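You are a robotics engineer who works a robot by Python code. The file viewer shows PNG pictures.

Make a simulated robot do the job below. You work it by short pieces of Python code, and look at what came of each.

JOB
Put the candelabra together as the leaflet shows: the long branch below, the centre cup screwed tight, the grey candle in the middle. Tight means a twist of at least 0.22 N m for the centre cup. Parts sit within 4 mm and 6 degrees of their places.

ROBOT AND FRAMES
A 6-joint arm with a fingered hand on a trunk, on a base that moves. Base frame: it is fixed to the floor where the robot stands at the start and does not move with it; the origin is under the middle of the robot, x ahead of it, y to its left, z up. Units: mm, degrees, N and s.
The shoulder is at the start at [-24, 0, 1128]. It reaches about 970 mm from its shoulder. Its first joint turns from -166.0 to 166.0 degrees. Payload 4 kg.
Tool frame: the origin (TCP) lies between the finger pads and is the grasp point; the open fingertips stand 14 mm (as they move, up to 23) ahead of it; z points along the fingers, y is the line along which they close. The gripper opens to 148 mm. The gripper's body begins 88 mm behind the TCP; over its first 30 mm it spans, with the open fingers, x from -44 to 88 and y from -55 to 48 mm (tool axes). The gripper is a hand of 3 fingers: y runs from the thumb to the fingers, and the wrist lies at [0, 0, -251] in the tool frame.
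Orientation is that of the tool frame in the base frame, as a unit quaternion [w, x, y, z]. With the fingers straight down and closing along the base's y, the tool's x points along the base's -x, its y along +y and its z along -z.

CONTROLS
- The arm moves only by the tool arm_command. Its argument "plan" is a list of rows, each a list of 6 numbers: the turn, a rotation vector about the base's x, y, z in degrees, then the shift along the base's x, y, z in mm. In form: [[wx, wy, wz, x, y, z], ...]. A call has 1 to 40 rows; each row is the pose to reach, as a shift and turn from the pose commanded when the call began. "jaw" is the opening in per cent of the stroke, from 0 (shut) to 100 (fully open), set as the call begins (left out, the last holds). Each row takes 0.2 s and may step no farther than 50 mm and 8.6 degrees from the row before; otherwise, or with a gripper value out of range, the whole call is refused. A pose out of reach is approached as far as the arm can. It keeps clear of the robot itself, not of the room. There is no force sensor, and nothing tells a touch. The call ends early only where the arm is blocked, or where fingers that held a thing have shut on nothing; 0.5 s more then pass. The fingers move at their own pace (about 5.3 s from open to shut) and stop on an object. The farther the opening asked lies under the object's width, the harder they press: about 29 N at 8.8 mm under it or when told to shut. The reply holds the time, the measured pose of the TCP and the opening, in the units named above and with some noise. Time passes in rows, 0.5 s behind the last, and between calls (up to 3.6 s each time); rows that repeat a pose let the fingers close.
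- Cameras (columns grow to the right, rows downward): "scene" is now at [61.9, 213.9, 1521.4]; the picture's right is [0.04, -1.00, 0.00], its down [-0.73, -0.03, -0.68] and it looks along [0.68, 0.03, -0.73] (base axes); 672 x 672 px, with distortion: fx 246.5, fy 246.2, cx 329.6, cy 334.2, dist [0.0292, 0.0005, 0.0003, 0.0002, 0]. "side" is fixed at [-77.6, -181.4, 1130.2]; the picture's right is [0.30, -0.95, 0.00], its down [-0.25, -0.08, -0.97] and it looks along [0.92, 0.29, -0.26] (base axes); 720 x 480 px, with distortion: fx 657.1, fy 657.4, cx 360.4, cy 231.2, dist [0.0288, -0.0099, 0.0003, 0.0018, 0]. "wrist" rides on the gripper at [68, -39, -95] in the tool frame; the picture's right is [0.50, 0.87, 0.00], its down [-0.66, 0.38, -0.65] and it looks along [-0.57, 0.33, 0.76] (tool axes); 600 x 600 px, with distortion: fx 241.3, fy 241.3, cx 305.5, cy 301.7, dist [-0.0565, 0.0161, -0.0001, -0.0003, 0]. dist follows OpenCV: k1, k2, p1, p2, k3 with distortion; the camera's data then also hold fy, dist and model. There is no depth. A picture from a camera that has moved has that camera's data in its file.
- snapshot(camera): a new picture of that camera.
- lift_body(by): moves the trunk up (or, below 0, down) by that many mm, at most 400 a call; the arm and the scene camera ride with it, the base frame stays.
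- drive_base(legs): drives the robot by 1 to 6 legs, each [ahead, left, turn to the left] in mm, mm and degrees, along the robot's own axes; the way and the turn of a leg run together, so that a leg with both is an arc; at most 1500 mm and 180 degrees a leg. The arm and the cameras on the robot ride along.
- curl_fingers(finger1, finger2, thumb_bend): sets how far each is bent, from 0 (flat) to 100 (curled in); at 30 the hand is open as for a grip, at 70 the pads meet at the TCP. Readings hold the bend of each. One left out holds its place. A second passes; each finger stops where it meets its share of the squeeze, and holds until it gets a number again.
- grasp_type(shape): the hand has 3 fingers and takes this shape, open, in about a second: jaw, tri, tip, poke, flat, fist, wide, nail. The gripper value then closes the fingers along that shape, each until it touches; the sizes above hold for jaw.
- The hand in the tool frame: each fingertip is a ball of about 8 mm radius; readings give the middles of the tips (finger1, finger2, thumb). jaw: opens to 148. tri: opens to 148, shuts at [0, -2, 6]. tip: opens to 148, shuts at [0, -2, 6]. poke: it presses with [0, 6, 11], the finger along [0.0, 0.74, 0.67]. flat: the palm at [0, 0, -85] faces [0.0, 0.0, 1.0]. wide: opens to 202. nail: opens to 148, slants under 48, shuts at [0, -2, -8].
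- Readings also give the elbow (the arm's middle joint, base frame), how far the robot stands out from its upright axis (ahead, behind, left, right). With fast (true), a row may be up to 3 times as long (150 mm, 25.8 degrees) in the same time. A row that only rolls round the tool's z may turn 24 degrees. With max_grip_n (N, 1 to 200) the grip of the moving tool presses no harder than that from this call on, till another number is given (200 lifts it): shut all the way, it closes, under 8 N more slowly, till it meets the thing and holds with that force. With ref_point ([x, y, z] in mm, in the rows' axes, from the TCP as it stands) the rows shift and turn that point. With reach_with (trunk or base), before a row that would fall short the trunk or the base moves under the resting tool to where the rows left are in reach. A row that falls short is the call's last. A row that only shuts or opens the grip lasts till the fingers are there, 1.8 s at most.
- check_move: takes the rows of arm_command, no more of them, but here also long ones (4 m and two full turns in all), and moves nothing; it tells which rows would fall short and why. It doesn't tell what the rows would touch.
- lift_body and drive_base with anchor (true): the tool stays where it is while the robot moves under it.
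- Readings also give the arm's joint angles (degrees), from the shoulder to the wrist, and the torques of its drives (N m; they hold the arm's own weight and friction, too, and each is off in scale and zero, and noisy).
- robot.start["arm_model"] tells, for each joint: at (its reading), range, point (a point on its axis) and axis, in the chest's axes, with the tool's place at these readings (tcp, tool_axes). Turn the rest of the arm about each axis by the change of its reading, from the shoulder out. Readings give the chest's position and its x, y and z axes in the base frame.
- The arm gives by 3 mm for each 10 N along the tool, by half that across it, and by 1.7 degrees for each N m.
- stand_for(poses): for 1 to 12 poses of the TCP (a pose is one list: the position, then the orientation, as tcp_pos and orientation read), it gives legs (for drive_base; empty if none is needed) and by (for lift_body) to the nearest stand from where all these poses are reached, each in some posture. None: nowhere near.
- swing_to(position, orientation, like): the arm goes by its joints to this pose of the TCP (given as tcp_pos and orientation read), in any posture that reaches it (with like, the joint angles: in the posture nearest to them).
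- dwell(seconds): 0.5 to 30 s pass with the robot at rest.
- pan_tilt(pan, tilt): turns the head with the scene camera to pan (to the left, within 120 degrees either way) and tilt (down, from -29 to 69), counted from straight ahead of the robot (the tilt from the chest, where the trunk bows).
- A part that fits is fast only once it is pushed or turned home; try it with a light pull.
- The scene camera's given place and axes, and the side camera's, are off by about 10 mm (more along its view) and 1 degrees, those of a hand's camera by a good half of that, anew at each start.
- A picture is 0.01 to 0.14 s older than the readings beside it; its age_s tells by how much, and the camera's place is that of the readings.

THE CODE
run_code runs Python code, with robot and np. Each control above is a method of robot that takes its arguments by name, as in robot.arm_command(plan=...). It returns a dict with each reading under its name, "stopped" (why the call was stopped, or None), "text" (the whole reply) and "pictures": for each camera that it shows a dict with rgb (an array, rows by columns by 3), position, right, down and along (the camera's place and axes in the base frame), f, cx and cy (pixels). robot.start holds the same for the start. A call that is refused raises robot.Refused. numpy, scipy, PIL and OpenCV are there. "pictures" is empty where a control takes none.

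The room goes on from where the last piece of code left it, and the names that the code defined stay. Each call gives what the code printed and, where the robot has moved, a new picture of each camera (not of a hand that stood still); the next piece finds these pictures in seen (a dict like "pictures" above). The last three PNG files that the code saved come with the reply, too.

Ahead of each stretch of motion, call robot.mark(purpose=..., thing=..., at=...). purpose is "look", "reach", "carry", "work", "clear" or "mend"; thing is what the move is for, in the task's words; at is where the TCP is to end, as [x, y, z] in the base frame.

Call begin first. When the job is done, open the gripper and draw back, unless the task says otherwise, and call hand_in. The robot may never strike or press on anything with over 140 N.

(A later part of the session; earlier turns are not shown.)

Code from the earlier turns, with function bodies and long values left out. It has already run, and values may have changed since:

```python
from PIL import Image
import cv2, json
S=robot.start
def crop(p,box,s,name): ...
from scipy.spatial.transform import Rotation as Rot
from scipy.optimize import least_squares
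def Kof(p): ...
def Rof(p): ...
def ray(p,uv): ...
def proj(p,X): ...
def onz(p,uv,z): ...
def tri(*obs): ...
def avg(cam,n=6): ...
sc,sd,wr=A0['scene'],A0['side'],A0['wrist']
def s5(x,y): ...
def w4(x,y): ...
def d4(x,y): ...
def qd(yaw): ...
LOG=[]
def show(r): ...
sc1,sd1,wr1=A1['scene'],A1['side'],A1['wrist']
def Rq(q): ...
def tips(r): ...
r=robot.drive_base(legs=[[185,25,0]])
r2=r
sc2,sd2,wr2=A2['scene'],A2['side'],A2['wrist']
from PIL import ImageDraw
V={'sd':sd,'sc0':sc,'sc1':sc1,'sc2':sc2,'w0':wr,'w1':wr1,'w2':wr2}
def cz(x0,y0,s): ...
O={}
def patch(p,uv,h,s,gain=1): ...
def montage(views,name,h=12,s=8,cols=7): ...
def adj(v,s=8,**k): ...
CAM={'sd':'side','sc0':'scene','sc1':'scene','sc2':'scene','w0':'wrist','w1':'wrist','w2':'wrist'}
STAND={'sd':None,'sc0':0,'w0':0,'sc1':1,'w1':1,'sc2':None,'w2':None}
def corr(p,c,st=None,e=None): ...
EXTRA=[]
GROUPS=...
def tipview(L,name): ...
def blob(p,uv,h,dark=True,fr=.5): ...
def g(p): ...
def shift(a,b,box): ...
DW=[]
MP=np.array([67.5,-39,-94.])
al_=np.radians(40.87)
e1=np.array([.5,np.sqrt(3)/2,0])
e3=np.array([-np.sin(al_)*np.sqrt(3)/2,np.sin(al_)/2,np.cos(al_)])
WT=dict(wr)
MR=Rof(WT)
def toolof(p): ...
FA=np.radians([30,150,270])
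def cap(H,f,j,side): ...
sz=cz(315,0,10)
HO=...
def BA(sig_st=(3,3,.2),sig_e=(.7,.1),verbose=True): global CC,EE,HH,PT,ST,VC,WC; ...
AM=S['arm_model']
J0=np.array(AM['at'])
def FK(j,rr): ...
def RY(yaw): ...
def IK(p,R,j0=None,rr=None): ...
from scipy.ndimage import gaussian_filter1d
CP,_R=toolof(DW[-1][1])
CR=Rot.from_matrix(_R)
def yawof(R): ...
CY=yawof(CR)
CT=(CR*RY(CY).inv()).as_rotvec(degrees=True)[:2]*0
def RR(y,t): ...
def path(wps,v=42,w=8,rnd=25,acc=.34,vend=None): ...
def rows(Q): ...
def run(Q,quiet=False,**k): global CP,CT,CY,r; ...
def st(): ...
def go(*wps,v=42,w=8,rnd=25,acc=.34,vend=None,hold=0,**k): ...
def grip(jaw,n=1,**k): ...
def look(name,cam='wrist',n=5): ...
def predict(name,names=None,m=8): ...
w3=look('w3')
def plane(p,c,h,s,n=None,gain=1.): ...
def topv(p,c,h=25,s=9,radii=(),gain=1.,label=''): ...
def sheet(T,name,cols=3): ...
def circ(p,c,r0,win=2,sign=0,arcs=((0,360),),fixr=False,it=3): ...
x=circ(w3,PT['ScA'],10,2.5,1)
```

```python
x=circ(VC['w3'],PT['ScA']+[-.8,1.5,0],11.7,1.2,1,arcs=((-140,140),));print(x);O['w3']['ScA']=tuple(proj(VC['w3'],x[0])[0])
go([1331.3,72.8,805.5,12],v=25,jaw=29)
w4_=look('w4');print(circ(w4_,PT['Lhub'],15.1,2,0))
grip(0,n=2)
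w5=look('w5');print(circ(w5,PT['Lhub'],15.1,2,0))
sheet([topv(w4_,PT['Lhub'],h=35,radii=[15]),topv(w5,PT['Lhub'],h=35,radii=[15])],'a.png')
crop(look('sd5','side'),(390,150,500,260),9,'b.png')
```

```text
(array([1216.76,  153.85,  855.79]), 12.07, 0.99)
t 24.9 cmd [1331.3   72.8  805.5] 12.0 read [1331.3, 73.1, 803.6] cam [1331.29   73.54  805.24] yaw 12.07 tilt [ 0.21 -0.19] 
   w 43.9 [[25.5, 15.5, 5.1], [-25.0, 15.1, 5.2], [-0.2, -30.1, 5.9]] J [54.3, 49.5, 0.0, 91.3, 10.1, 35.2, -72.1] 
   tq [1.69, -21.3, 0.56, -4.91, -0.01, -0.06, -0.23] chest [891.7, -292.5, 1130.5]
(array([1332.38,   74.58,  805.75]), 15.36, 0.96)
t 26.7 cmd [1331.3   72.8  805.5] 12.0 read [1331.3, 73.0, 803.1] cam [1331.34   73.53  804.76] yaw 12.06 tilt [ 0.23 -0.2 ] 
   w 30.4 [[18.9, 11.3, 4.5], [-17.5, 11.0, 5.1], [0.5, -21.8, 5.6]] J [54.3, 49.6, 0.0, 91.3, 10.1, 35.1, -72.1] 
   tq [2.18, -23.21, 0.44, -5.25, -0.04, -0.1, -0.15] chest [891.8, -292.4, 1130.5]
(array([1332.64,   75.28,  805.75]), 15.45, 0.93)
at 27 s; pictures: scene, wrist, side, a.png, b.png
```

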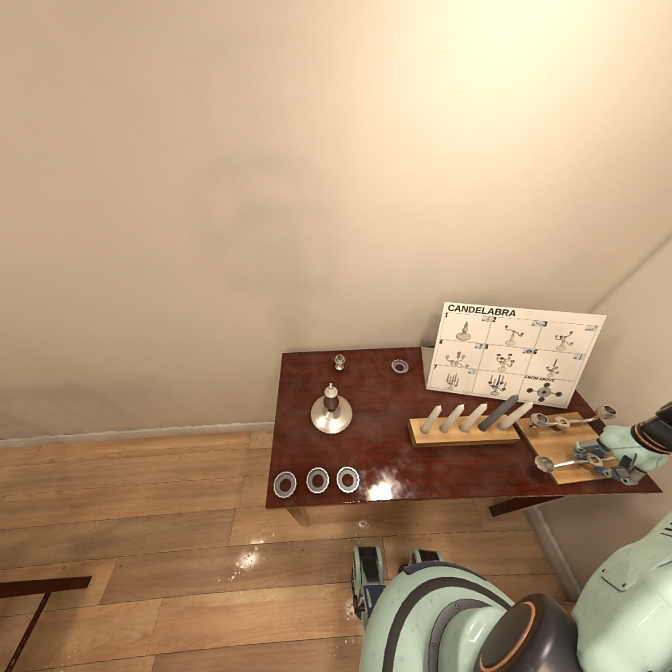

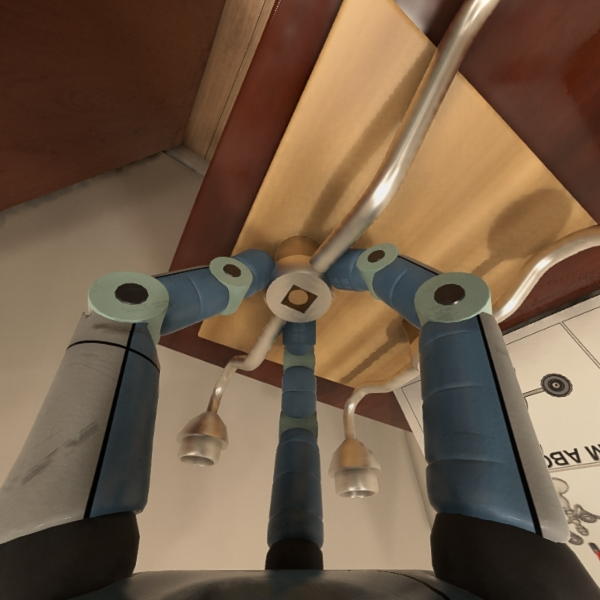

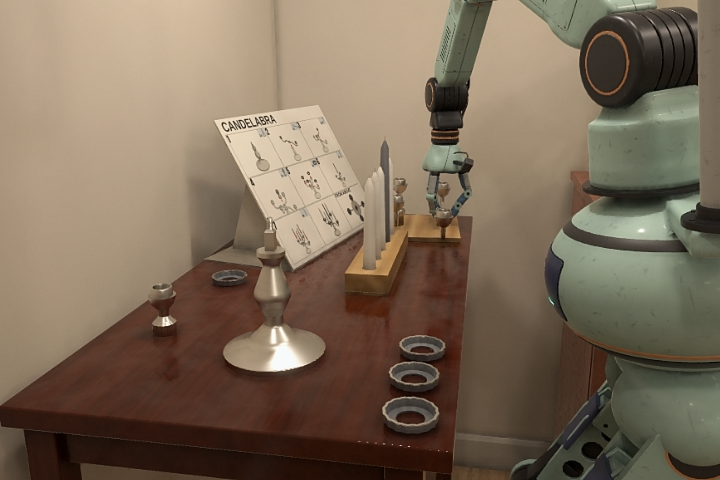

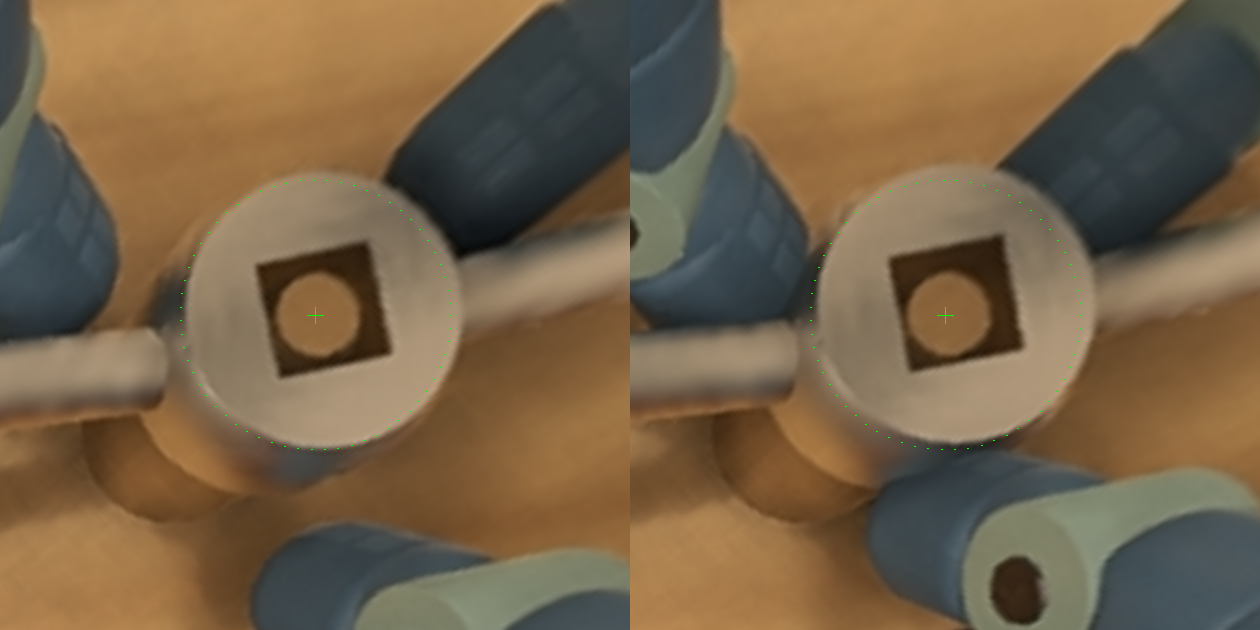

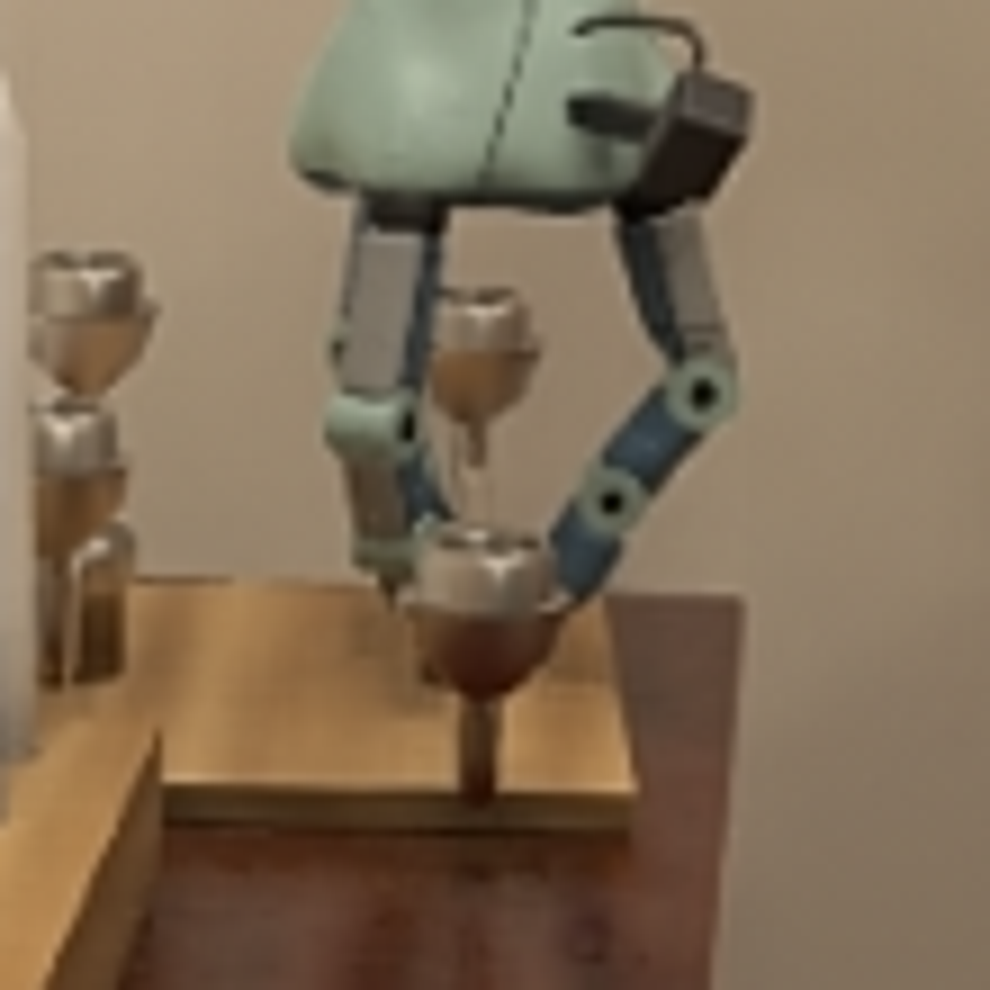

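```python
robot.mark(purpose='carry',thing='long branch',at=[648,165,910])
go([1331.3,72.8,840],[1315,60,890],v=25,rnd=8)
w6=look('w6')
def intool(p): q=dict(WC);q['rgb']=p['rgb'];return q
print(shift(w5,w6,(275,275,325,318)),shift(w5,w6,(175,410,230,470)))
Image.fromarray(np.hstack([w5['rgb'],w6['rgb']]).astype(np.uint8)).save('a.png')
sheet([patch(VC['sd'],(270,236),22,10,1.2),patch(VC['w0'],(385,409),22,10,1.2),patch(VC['w1'],(432,404),22,10,1.2),patch(VC['sc2'],(331,389),11,20,1.),patch(VC['sc1'],(325,338),11,20,1.),patch(VC['sc0'],(351,328),11,20,1.)],'b.png')
```

```text
t 28.5 cmd [1315.   60.  890.] 12.0 read [1314.8, 58.4, 890.1] cam [1315.54   59.83  890.51] yaw 11.99 tilt [-0.11 -0.09] 
   w 30.1 [[19.0, 11.8, 5.1], [-18.1, 11.1, 4.1], [0.3, -19.7, 4.7]] J [55.5, 37.9, 0.0, 97.3, 9.4, 41.0, -72.2] 
   tq [1.88, -20.54, 0.2, -6.17, -0.15, 0.15, -0.12] chest [891.9, -292.4, 1130.5]
[-0.01 -0.3 ] [2.45 1.24]
at 28 s; pictures: scene, wrist, side, a.png, b.png
```

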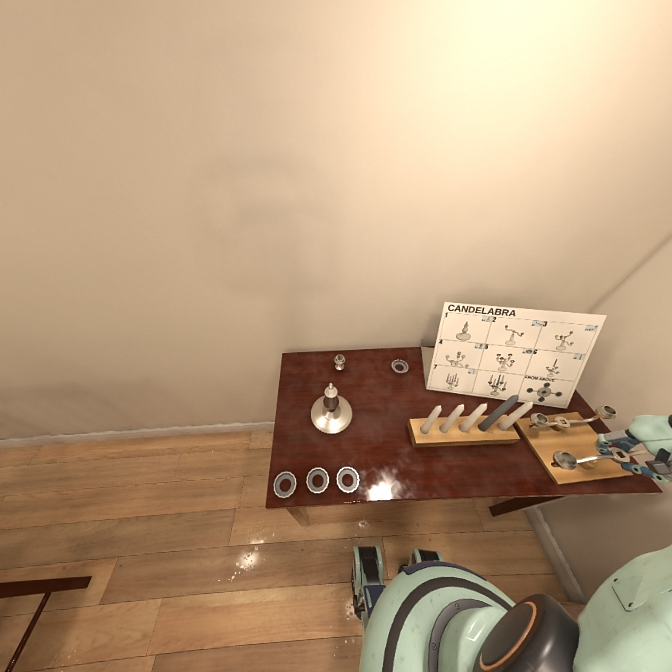

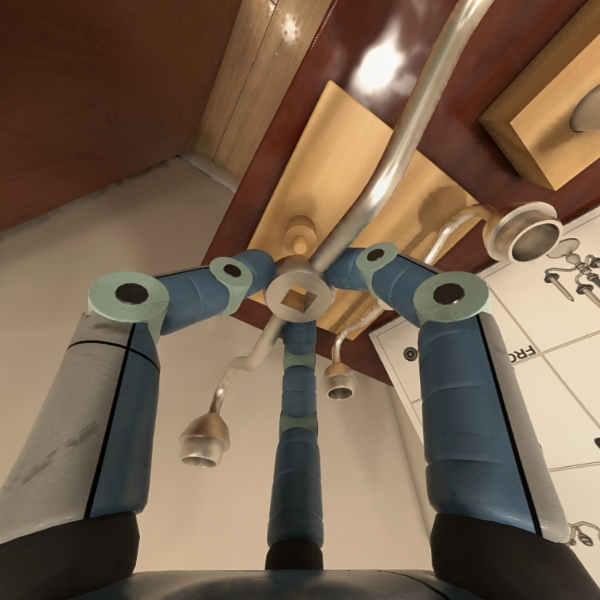

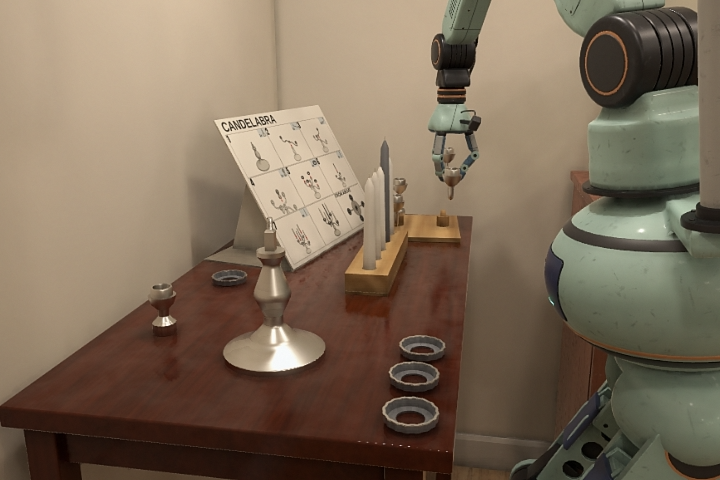

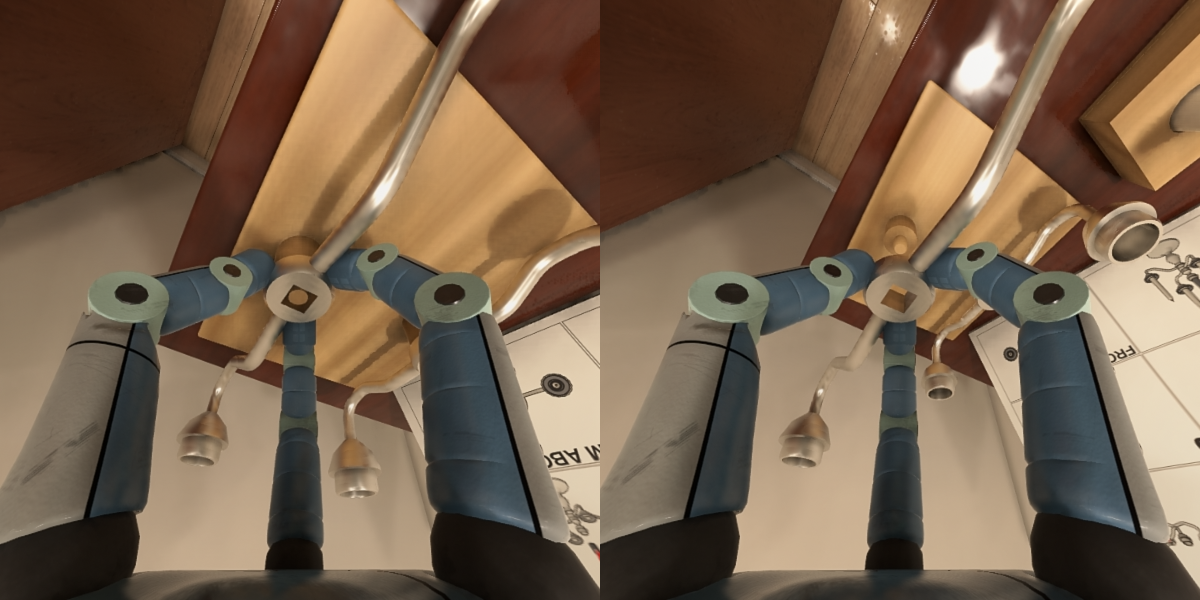

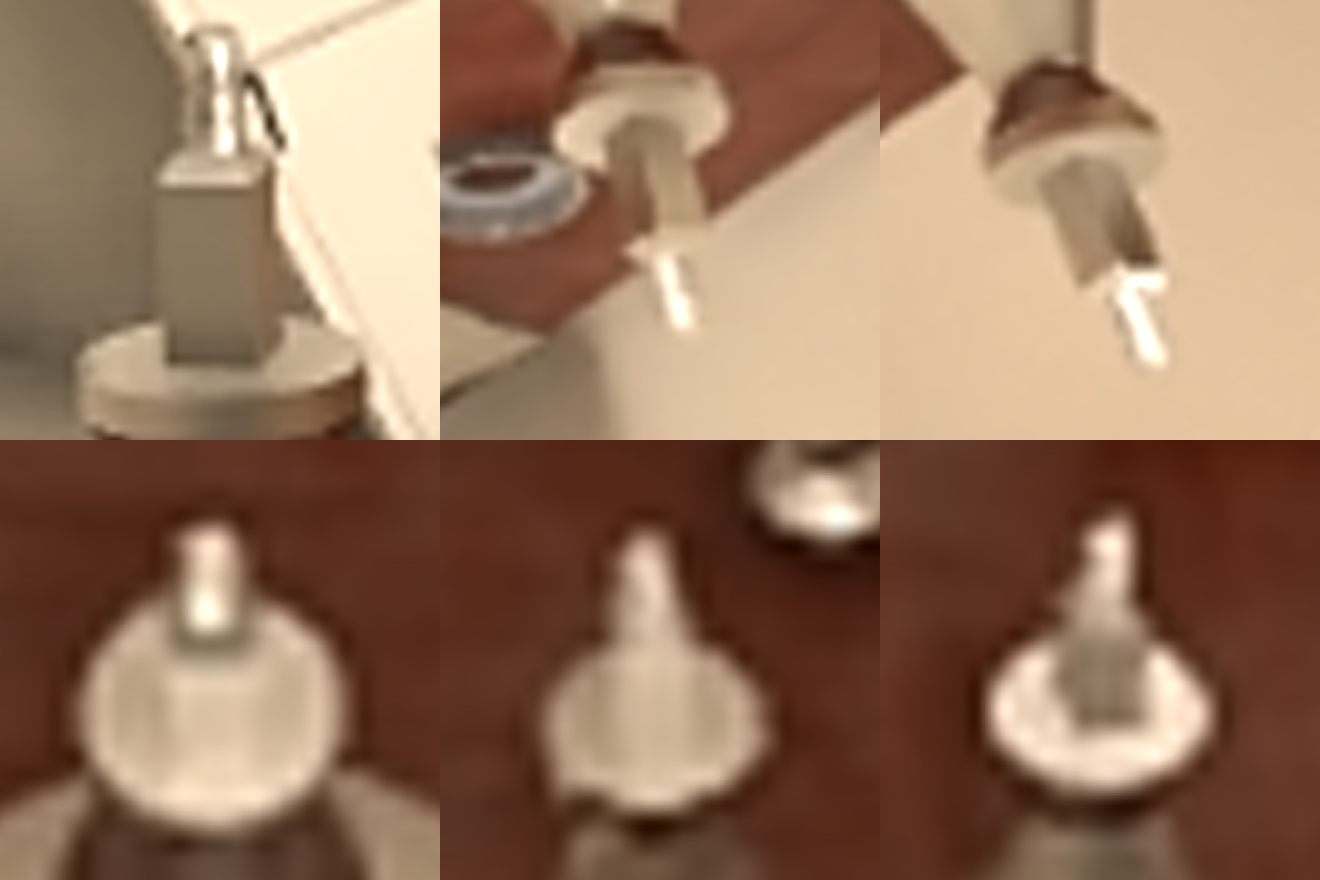

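```python
go([1200,25,1010],[830,30,1020],[660,155,1015],[648,165,978],v=42,rnd=30,acc=.25)
w7=look('w7');sd7=look('sd7','side');sc7=look('sc7','scene')
print(shift(w6,w7,(275,275,325,318)))
crop(w7,(250,180,350,330),8,'a.png');crop(sd7,(190,110,350,280),6,'b.png')
sheet([topv(w7,[648.2,165,z],radii=[17],label=str(z)) for z in (897,921,940)],'c.png')
```

```text
t 33.2 cmd [648. 165. 978.] 12.0 read [649.0, 164.8, 980.0] cam [647.47 164.81 979.7 ] yaw 12.03 tilt [-0.08 -0.24] 
   w 30.1 [[19.0, 11.8, 5.1], [-17.9, 10.3, 4.1], [-0.4, -21.4, 5.3]] J [-28.2, 22.0, 0.0, 104.4, -4.6, 47.2, 21.4] 
   tq [-0.54, -18.37, 0.85, -6.1, 0.0, -0.07, -0.15] chest [891.6, -292.3, 1130.5]
[-1.18 -0.95]
at 33 s; pictures: scene, wrist, side, a.png, b.png, c.png
```

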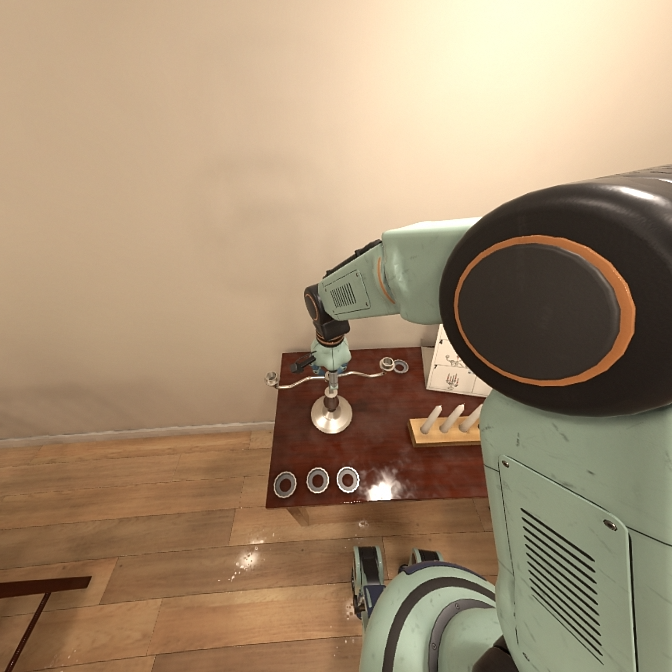

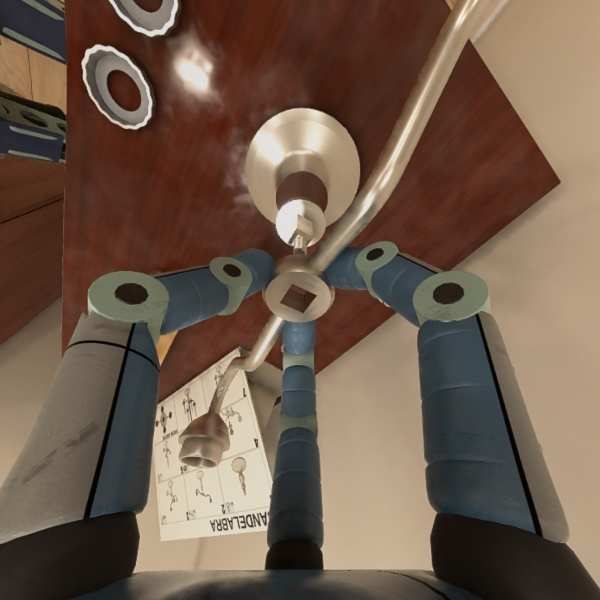

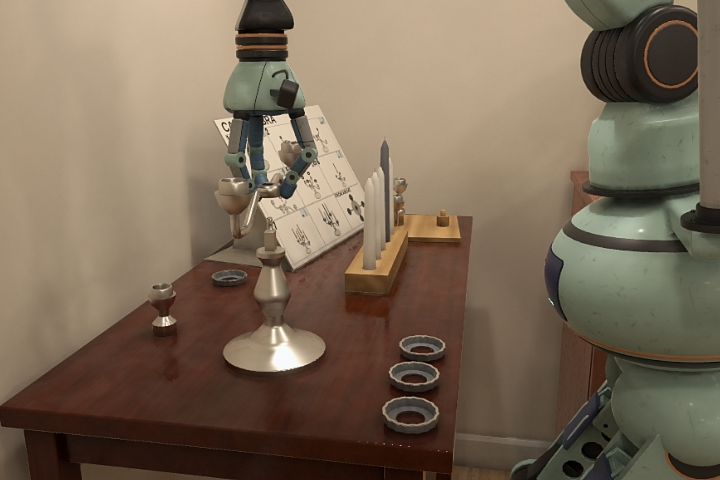

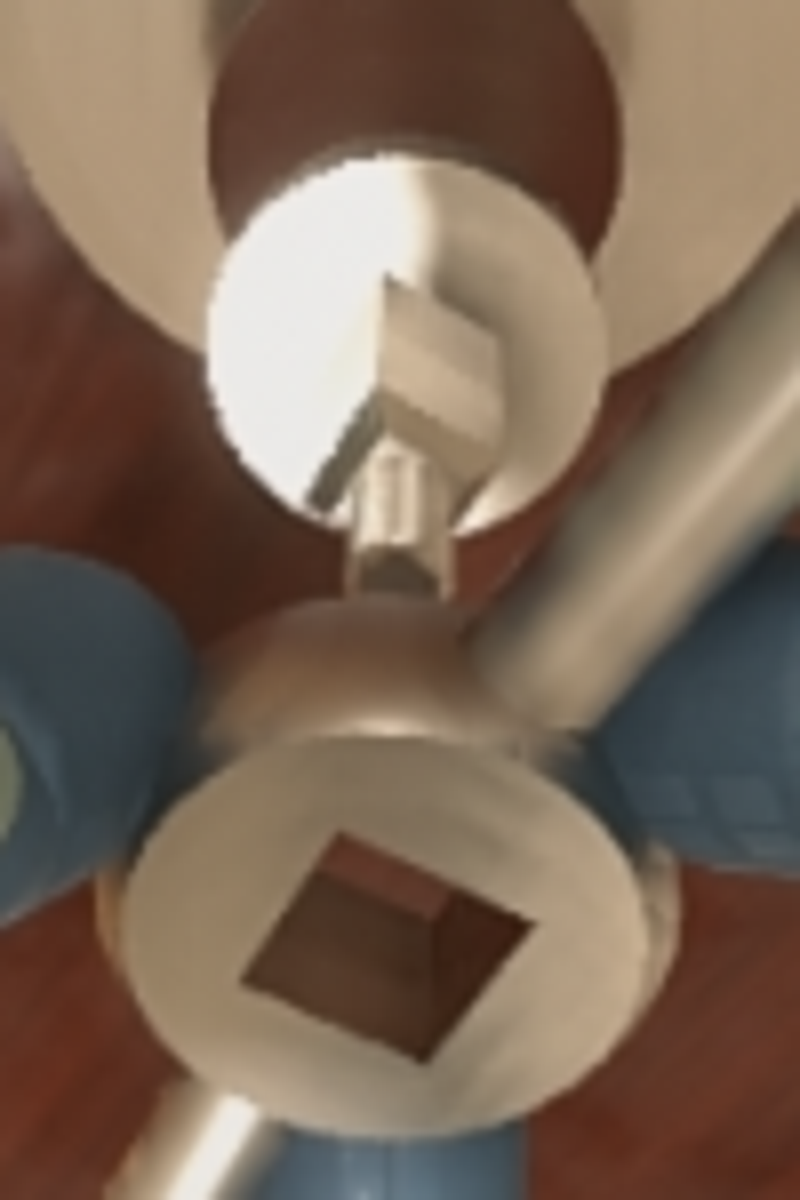

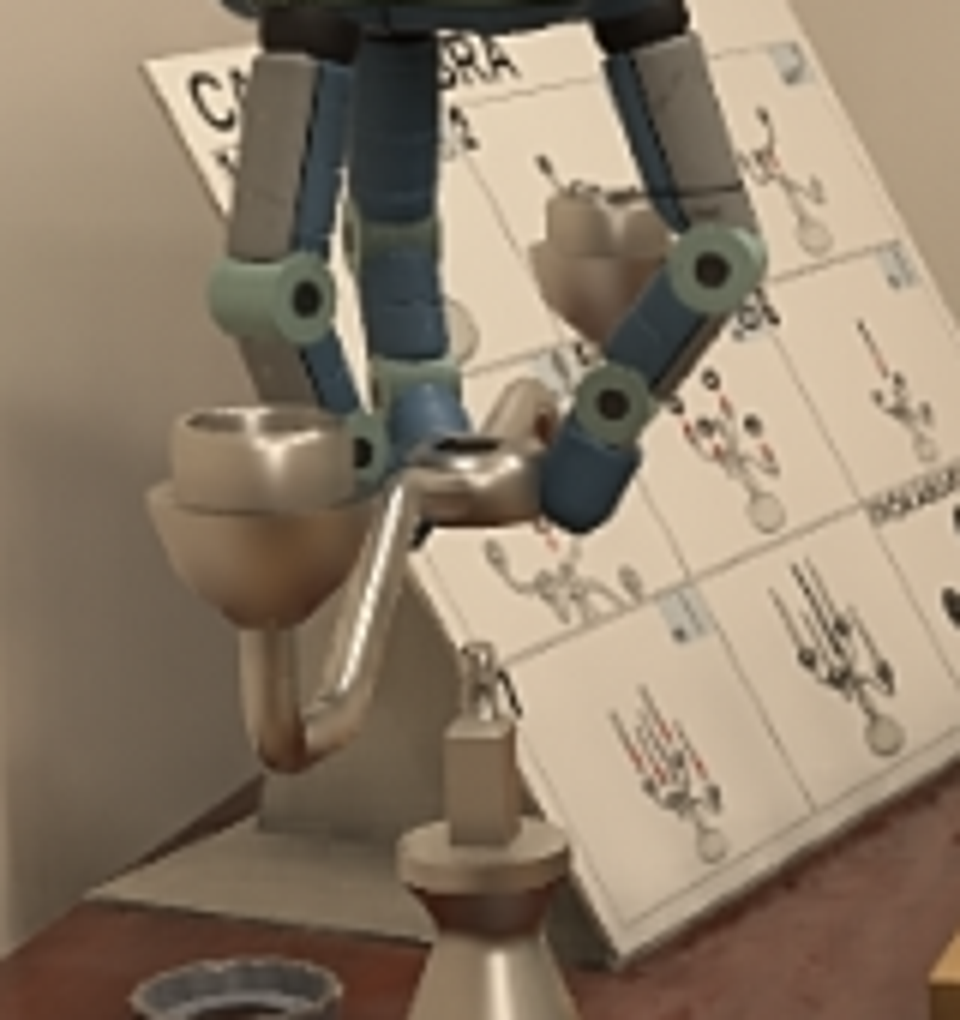

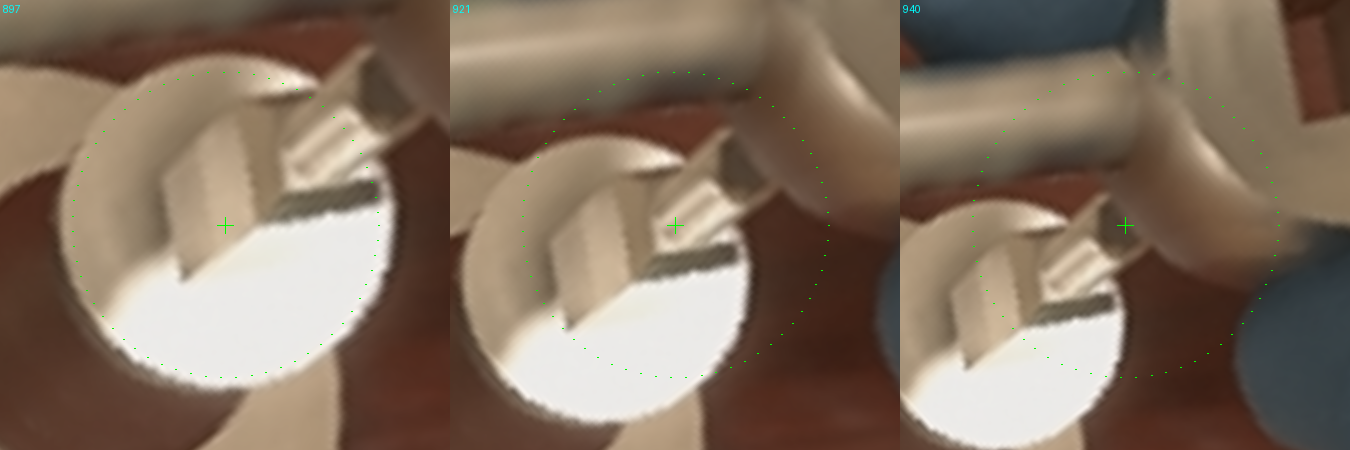

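```python
predict('w7',['ring1','tNL','lfTL','lfBL','stem'])
x=circ(w7,PT['ring1'],30,2.5,-1);print(x);O['w7']['ring1']=tuple(proj(w7,x[0])[0])
x=circ(w7,[648.2,165,897],18.5,2,-1,arcs=((80,380),));print(x);O['w7']['collar']=tuple(proj(w7,x[0])[0])
O['sd']['collar']=(270+(220-220)/10,236+(357-220)/10)
O['w0']['collar']=(385+(641-660)/10,409+(126-220)/10)
O['sc2']['collar']=(331+(211-220)/20,389+(709-660)/20)
O['sc0']['collar']=(351+(1100-1100)/20,328+(706-660)/20)
for n in ['w4','w6']: predict(n,['bb1','bb3','cb3','lfBR','ScB','ScA'])
O['w4']['Lhub']=tuple(proj(VC['w4'],circ(VC['w4'],PT['Lhub'],15.1,2,0)[0])[0])
O['w3']['Lhub']=tuple(proj(VC['w3'],circ(VC['w3'],PT['Lhub'],15.1,2,0)[0])[0])
for v,n in [('w6','ScA'),('w6','ScB'),('w3','ScB'),('w3','LcB'),('w1','ScA')]:
    x=circ(VC[v],PT[n]+([-.8,2,0] if n=='ScA' else 0),11.9,2,1);print(v,n,x);O[v][n]=tuple(proj(VC[v],x[0])[0])
montage(['w4','w6','w7'],'a.png',h=16,s=6)
```

```text
(array([539.89, -41.24, 770.41]), 24.82, 1.0)
(array([648.35, 165.51, 897.  ]), 18.48, 0.94)
w6 ScA (array([1217.55,  154.13,  855.79]), 12.07, 1.0)
w6 ScB (array([1406.21,  193.35,  856.09]), 11.93, 0.59)
w3 ScB (array([1405.01,  192.76,  856.09]), 11.74, 0.75)
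w3 LcB (array([1475.63,  104.19,  837.69]), 11.93, 0.87)
w1 ScA (array([1217.84,  153.18,  855.79]), 11.79, 0.83)
at 33 s; pictures: a.png
```

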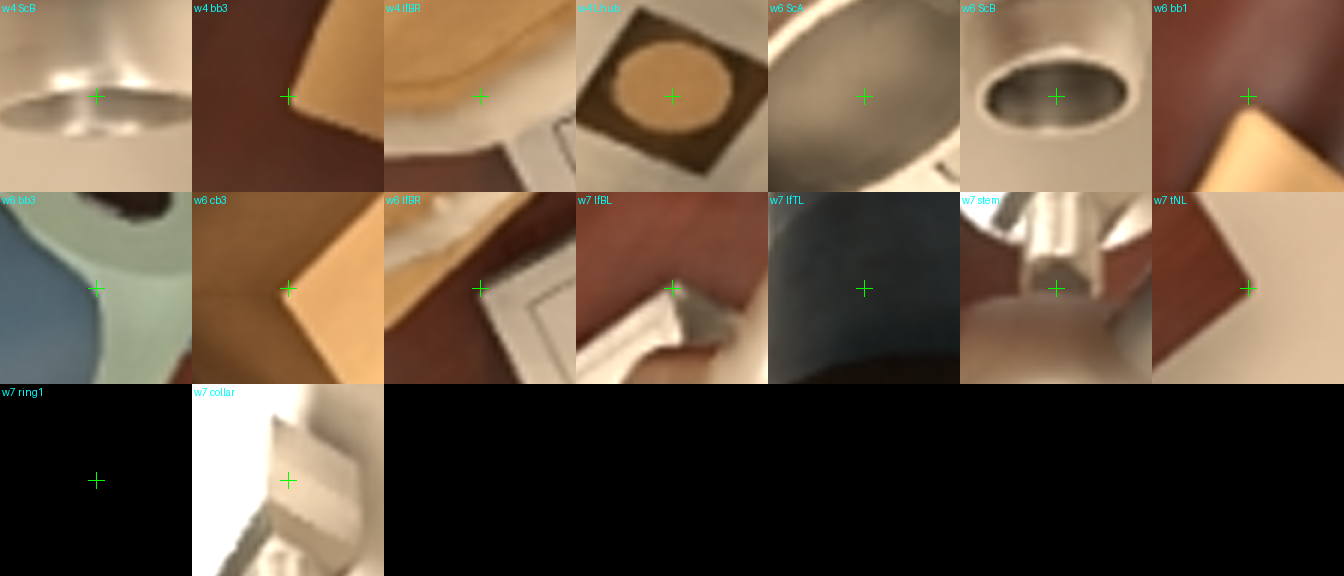

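```python
adj('w4',6,ScB=(6,14),bb3=(0,9),lfBR=None);adj('w6',6,bb1=(-3,7),bb3=None,cb3=(-8,6),lfBR=(0,2));adj('w7',6,ring1=None,lfTL=None,lfBL=(0,1),stem=(2,-2),tNL=(4,-3))
x=circ(w7,PT['ring3'],30,2.5,-1);print(x);O['w7']['ring3']=tuple(proj(w7,x[0])[0])
O['w7']['lfTR']=(160.3,540.7)
EXTRA[:]=[lambda C,P,W:(P['stem']-P['collar'])[:2]/.1]
BA()
def circ3(p,c,r0,**k):
    c=np.array(c,float)
    for i in range(3):
        c,rr,q=circ(p,c,r0,**k);c=p['position']+(c-p['position'])*r0/rr
    return c,q
w7=VC['w7'];print('\nhub r',circ(VC['w4'],PT['Lhub'],15.1,2,0),circ(VC['w3'],PT['Lhub'],15.1,2,0))
a8=cz(250,180,8)
for z in (979,980,981,982):
    C=np.array([onz(w7,a8(*u),z) for u in [(338,828),(540,922),(425,1066),(239,983)]]);d=np.roll(C,-1,0)-C
    print(z,C.mean(0),np.linalg.norm(d,axis=1),np.degrees(np.arctan2(d[:,1],d[:,0]))%90,circ(w7,C.mean(0),15.2,1.5,0))
C=np.array([onz(w7,a8(*u),921) for u in [(307,503),(380,381),(502,450)]]);d=np.diff(C,axis=0);print(C,np.linalg.norm(d,axis=1),np.degrees(np.arctan2(d[:,1],d[:,0]))%90)
s6=cz(190,110,6);SD=VC['sd']
print('hub tri',tri((w7,a8(385,950)),(SD,s6(466,445))),'cupB',tri((w7,(201,461.5)),(SD,s6(612,193))),'cupA',tri((corr(V['sc7'],CC['scene']),(270,375.5)),(SD,s6(262,420))))
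```

```text
(array([704.72, -18.41, 770.37]), 29.71, 0.58)
{'side': array([ 1.85, -2.09,  8.7 ,  0.26,  0.02,  0.25]), 'scene': array([ 6.23,  4.11,  1.96, -0.31, -0.33,  0.81]), 'wrist': array([ 3.44,  0.44,  9.04, -0.14,  0.16,  0.07])} 
 [-0.6  -1.11  0.06  0.84 -0.11  0.07] [ 78.44 -15.47   8.25  66.45 -47.26   8.78] [ 1.46 -0.54 -0.9  -0.16  1.86 -0.47 -2.    0.44  0.02  1.74  0.26  2.58 -0.5  -0.52  0.03  0.5  -1.17  0.28  1.04 -0.35 -0.36  0.05  0.35 -0.1   0.38 -0.37
 -0.03 -0.08 -0.03  0.38  0.32 -0.18] sig [0.21 0.44 0.49 0.07 0.08 0.06]
sd [ 0. -0. -0. -0.  0.  0.] rms 0.29 []
sc0 [-0.28  0.2  -0.1   0.04  0.03  0.  ] rms 0.40 []
w0 [ 0.25 -0.26  0.32 -0.04 -0.09 -0.01] rms 0.46 [('tNR', 1.0)]
w1 [-0.05 -0.12  0.41 -0.02 -0.01  0.03] rms 0.43 [('wk5', 1.2)]
w2 [-0.05  0.24 -0.02  0.08  0.01  0.01] rms 0.26 []
sc2 [ 0.15  0.15  0.09  0.02 -0.01 -0.01] rms 0.33 []
sc1 [ 0.09  0.11 -0.02  0.01 -0.02  0.  ] rms 0.25 []
w3 [ 0.05 -0.36 -0.07 -0.06 -0.02  0.03] rms 0.14 []
w7 [ 0.16  0.1  -0.16 -0.02  0.04  0.01] rms 0.15 []
w4 [-0.02 -0.1  -0.42 -0.    0.04 -0.06] rms 0.17 []
w6 [-0.35  0.04 -0.03 -0.01  0.02  0.02] rms 0.18 []
LcA [1189.6   43.5  839.1]; LcB [1474.8  104.2  838.3]; Lhub [1331.7   73.9  806. ]; ScA [1217.5  152.1  857.4]; ScB [1404.2  192.   856.9]; Shub [1311.2  172.1  805.8]; bb1 [1241.    19.1  769.8]; bb2 [1206.   185.3  769.7]; bb3 [1436.    59.8  769.8]; cb1 [892.5  79.7 795. ]; cb2 [883.2 148.9 795. ]; cb3 [1180.1  116.4  795.1]; collar [647.6 164.8 898.9]; cup [664.8 340.9 827.1]; lfBL [963.5 274.9 764.9]; lfBR [1382.5  238.4  764. ]; lfTL [ 975.9  424.4 1024.9]; lfTR [1395.2  387.8 1024.8]; ring1 [539.6 -41.7 770.6]; ring2 [624.3 -26.  770.6]; ring3 [704.4 -18.2 770.5]; ring4 [884.6 359.  770.8]; stem [647.6 164.8 939.9]; tFR [1487.6   29.4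  758.3]; tNL [436.  400.3 758.3]; tNR [498.5 -93.7 758.2]; wk1 [921.4 118.6 953.6]; wk2 [976.6 125.9 953.5]; wk3 [1032.   133.1  953.6]; wk4 [1087.4  140.1  992.8]; wk5 [1142.9  146.8  953.3]; 
hub r (array([1331.74,   73.9 ,  806.  ]), 15.23, 0.96) (array([1331.69,   73.93,  806.  ]), 15.12, 0.91)
979 [649.63 166.79 979.  ] [13.52 13.52 13.16 13.26] [11.58 11.58 10.42 13.12] (array([649.73, 166.88, 979.  ]), 15.74, 0.93)
980 [648.98 166.26 980.  ] [13.36 13.37 13.02 13.11] [11.58 11.58 10.42 13.12] (array([649.08, 166.34, 980.  ]), 15.57, 0.93)
981 [648.33 165.73 981.  ] [13.21 13.22 12.87 12.96] [11.58 11.58 10.42 13.12] (array([648.41, 165.8 , 981.  ]), 15.39, 0.93)
982 [647.68 165.2  982.  ] [13.06 13.06 12.72 12.81] [11.58 11.58 10.42 13.12] (array([647.77, 165.27, 982.  ]), 15.22, 0.92)
[[654.96 160.98 921.  ]
 [642.88 158.53 921.  ]
 [640.7  169.74 921.  ]] [12.32 11.42] [11.45 11.  ]
hub tri (array([647.1, 165. , 982.5]), [0.3, 0.3]) cupB (array([ 789.4,  195. , 1015.1]), [1.4, 1.4]) cupA (array([ 504. ,  132.3, 1014. ]), [0.6, 0.6])
at 33 s; pictures: none, as the robot has not moved
```

```python
go([648,164.7,945,11.5],[648,164.7,904.5,11.5],v=12,rnd=4,acc=.5,vend=.2)
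w8=look('w8');sd8=look('sd8','side')
print(circ3(w8,[647.6,164.8,911],15.2,win=1.5),shift(w7,w8,(175,410,230,470)),shift(sd7,sd8,(215,300,335,380)))
crop(w8,(220,200,380,350),6,'a.png');crop(sd8,(190,170,350,330),6,'b.png')
```

```text
t 35.4 cmd [648.  164.7 904.5] 11.5 read [646.6, 165.3, 910.3] cam [648.19 165.41 909.95] yaw 11.58 tilt [-0.18  0.15] 
   w 30.4 [[19.5, 9.9, 4.8], [-17.9, 10.3, 4.1], [-0.4, -21.4, 5.3]] J [-27.8, 29.0, 0.0, 106.5, -5.7, 38.0, 22.8] 
   tq [-0.93, -13.02, 0.78, -3.29, -0.15, -0.56, -0.15] chest [891.9, -292.3, 1131.2]
(array([648.18, 165.43, 913.11]), 0.82) [-0.52  0.79] [ 0.23 -0.21]
at 35 s; pictures: scene, wrist, side, a.png, b.png
```

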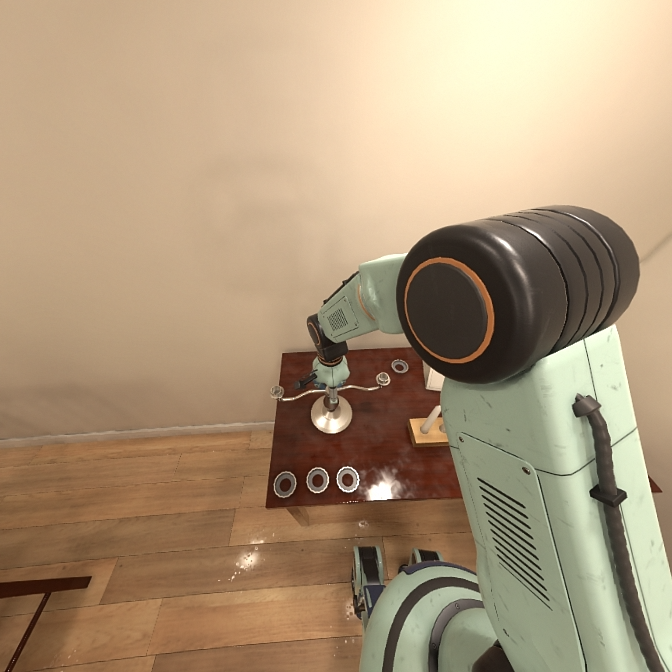

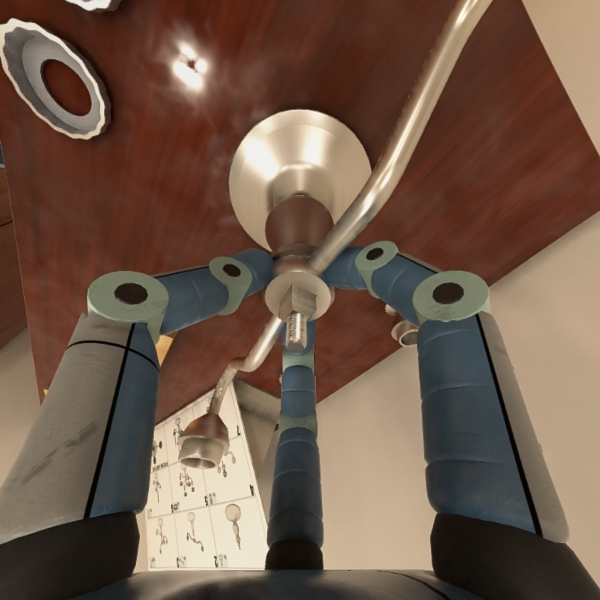

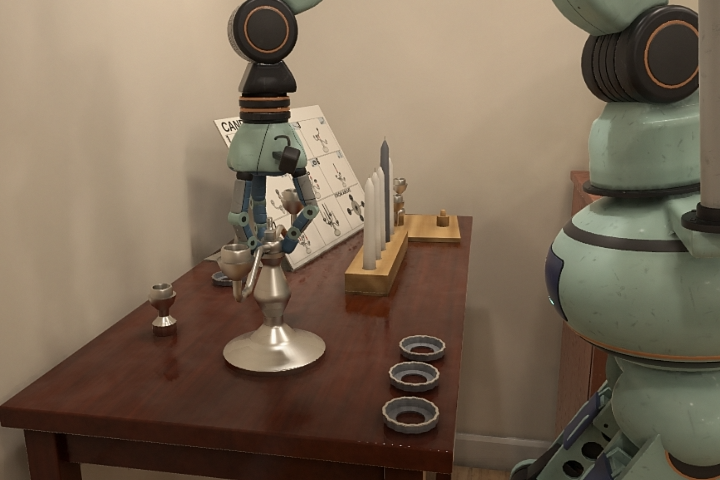

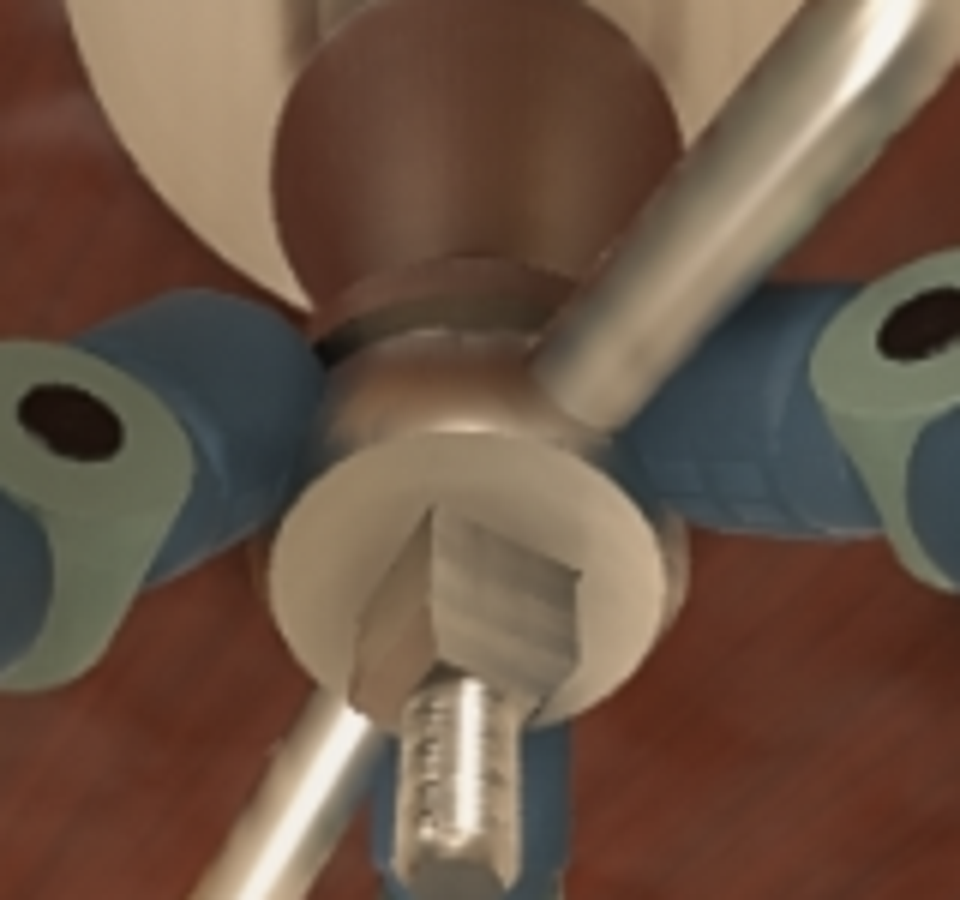

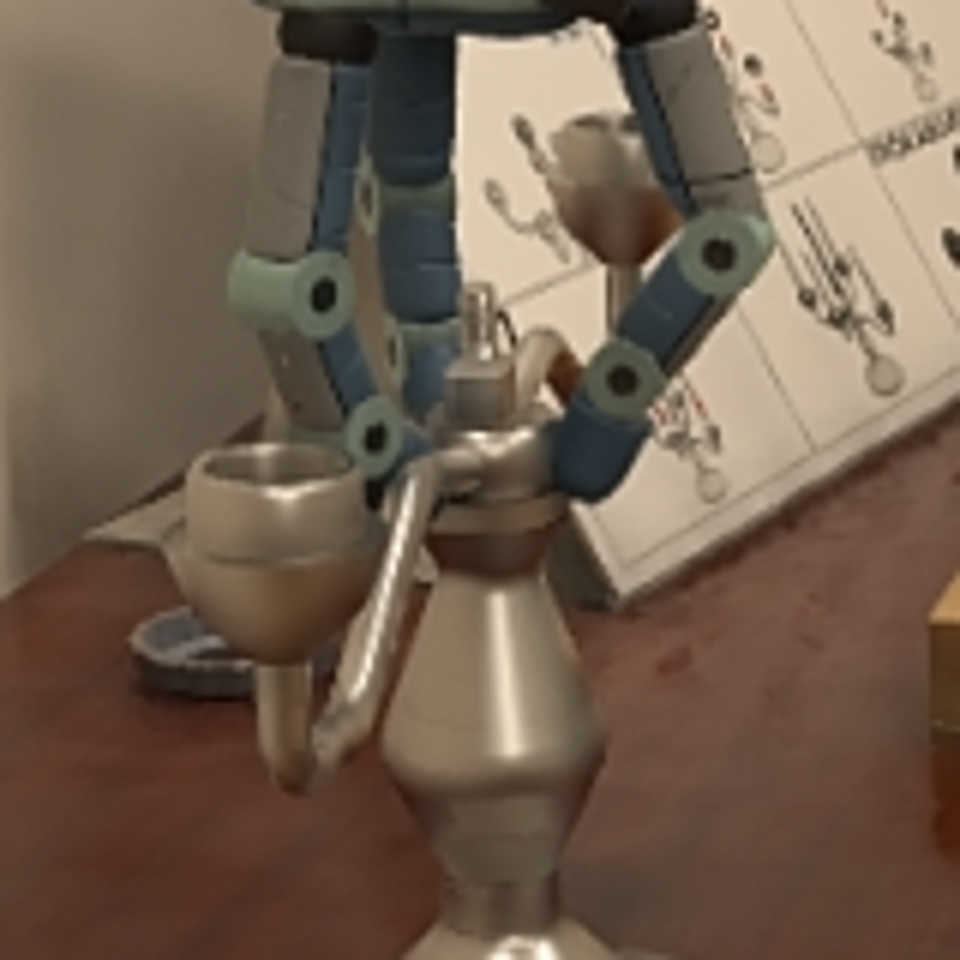

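```python
def letgo(jaw,dz,*wps,n=2,**k):
    global CP
    c0=CP.copy();CP=CP+[0,0,dz];q=np.r_[CP,CY,CT];Q=path(wps,**k);CP=c0
    return run(np.vstack([[q]*n,Q]),jaw=jaw)
robot.mark(purpose='clear',thing='long branch',at=[660,158,1010])
letgo(30,3.5,[648,164.7,975],[665,155,1015],rnd=12)
sd9=look('sd9','side');w9=look('w9')
robot.mark(purpose='reach',thing='short branch',at=[1311,172,806])
go([850,70,1045],[1200,90,1045],[1311,171,975],[1311,171,860,12],rnd=35,acc=.34)
w10=look('w10')
print(circ3(w9,[647.6,164.8,913],15.2,win=1.5),circ(w9,[647.6,164.8,913],15.2,win=1.5),circ(w10,PT['Shub'],15.2,2))
crop(sd9,(210,180,320,310),8,'b.png')
```

```text
t 37.8 cmd [ 665.  155. 1015.] 11.5 read [666.2, 154.5, 1015.3] cam [ 666.06  154.51 1015.58] yaw 11.42 tilt [-0.17 -0.05] 
   w 46.3 [[25.9, 14.5, 6.3], [-26.2, 15.7, 6.3], [-0.1, -31.0, 6.0]] J [-27.3, 16.5, 0.0, 106.3, -4.3, 50.5, 20.6] 
   tq [-1.43, -15.38, 0.93, -6.05, -0.06, -0.04, -0.12] chest [892.2, -292.1, 1131.4]
t 42.7 cmd [1311.  171.  860.] 12.0 read [1311.3, 171.1, 860.0] cam [1310.61  171.5   860.  ] yaw 11.99 tilt [-0.07  0.08] 
   w 46.3 [[25.9, 14.5, 6.3], [-26.2, 15.7, 6.3], [-0.1, -31.0, 6.0]] J [46.5, 48.7, 0.0, 79.0, 7.5, 47.4, -61.2] 
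   tq [2.17, -22.18, 0.69, -6.22, -0.09, -0.07, -0.21] chest [892.2, -292.2, 1131.4]
(array([648.83, 165.55, 912.12]), 0.96) (array([648.64, 165.28, 913.  ]), 15.12, 0.98) (array([1310.51,  170.96,  805.8 ]), 15.18, 0.9)
at 43 s; pictures: scene, wrist, side, b.png
```

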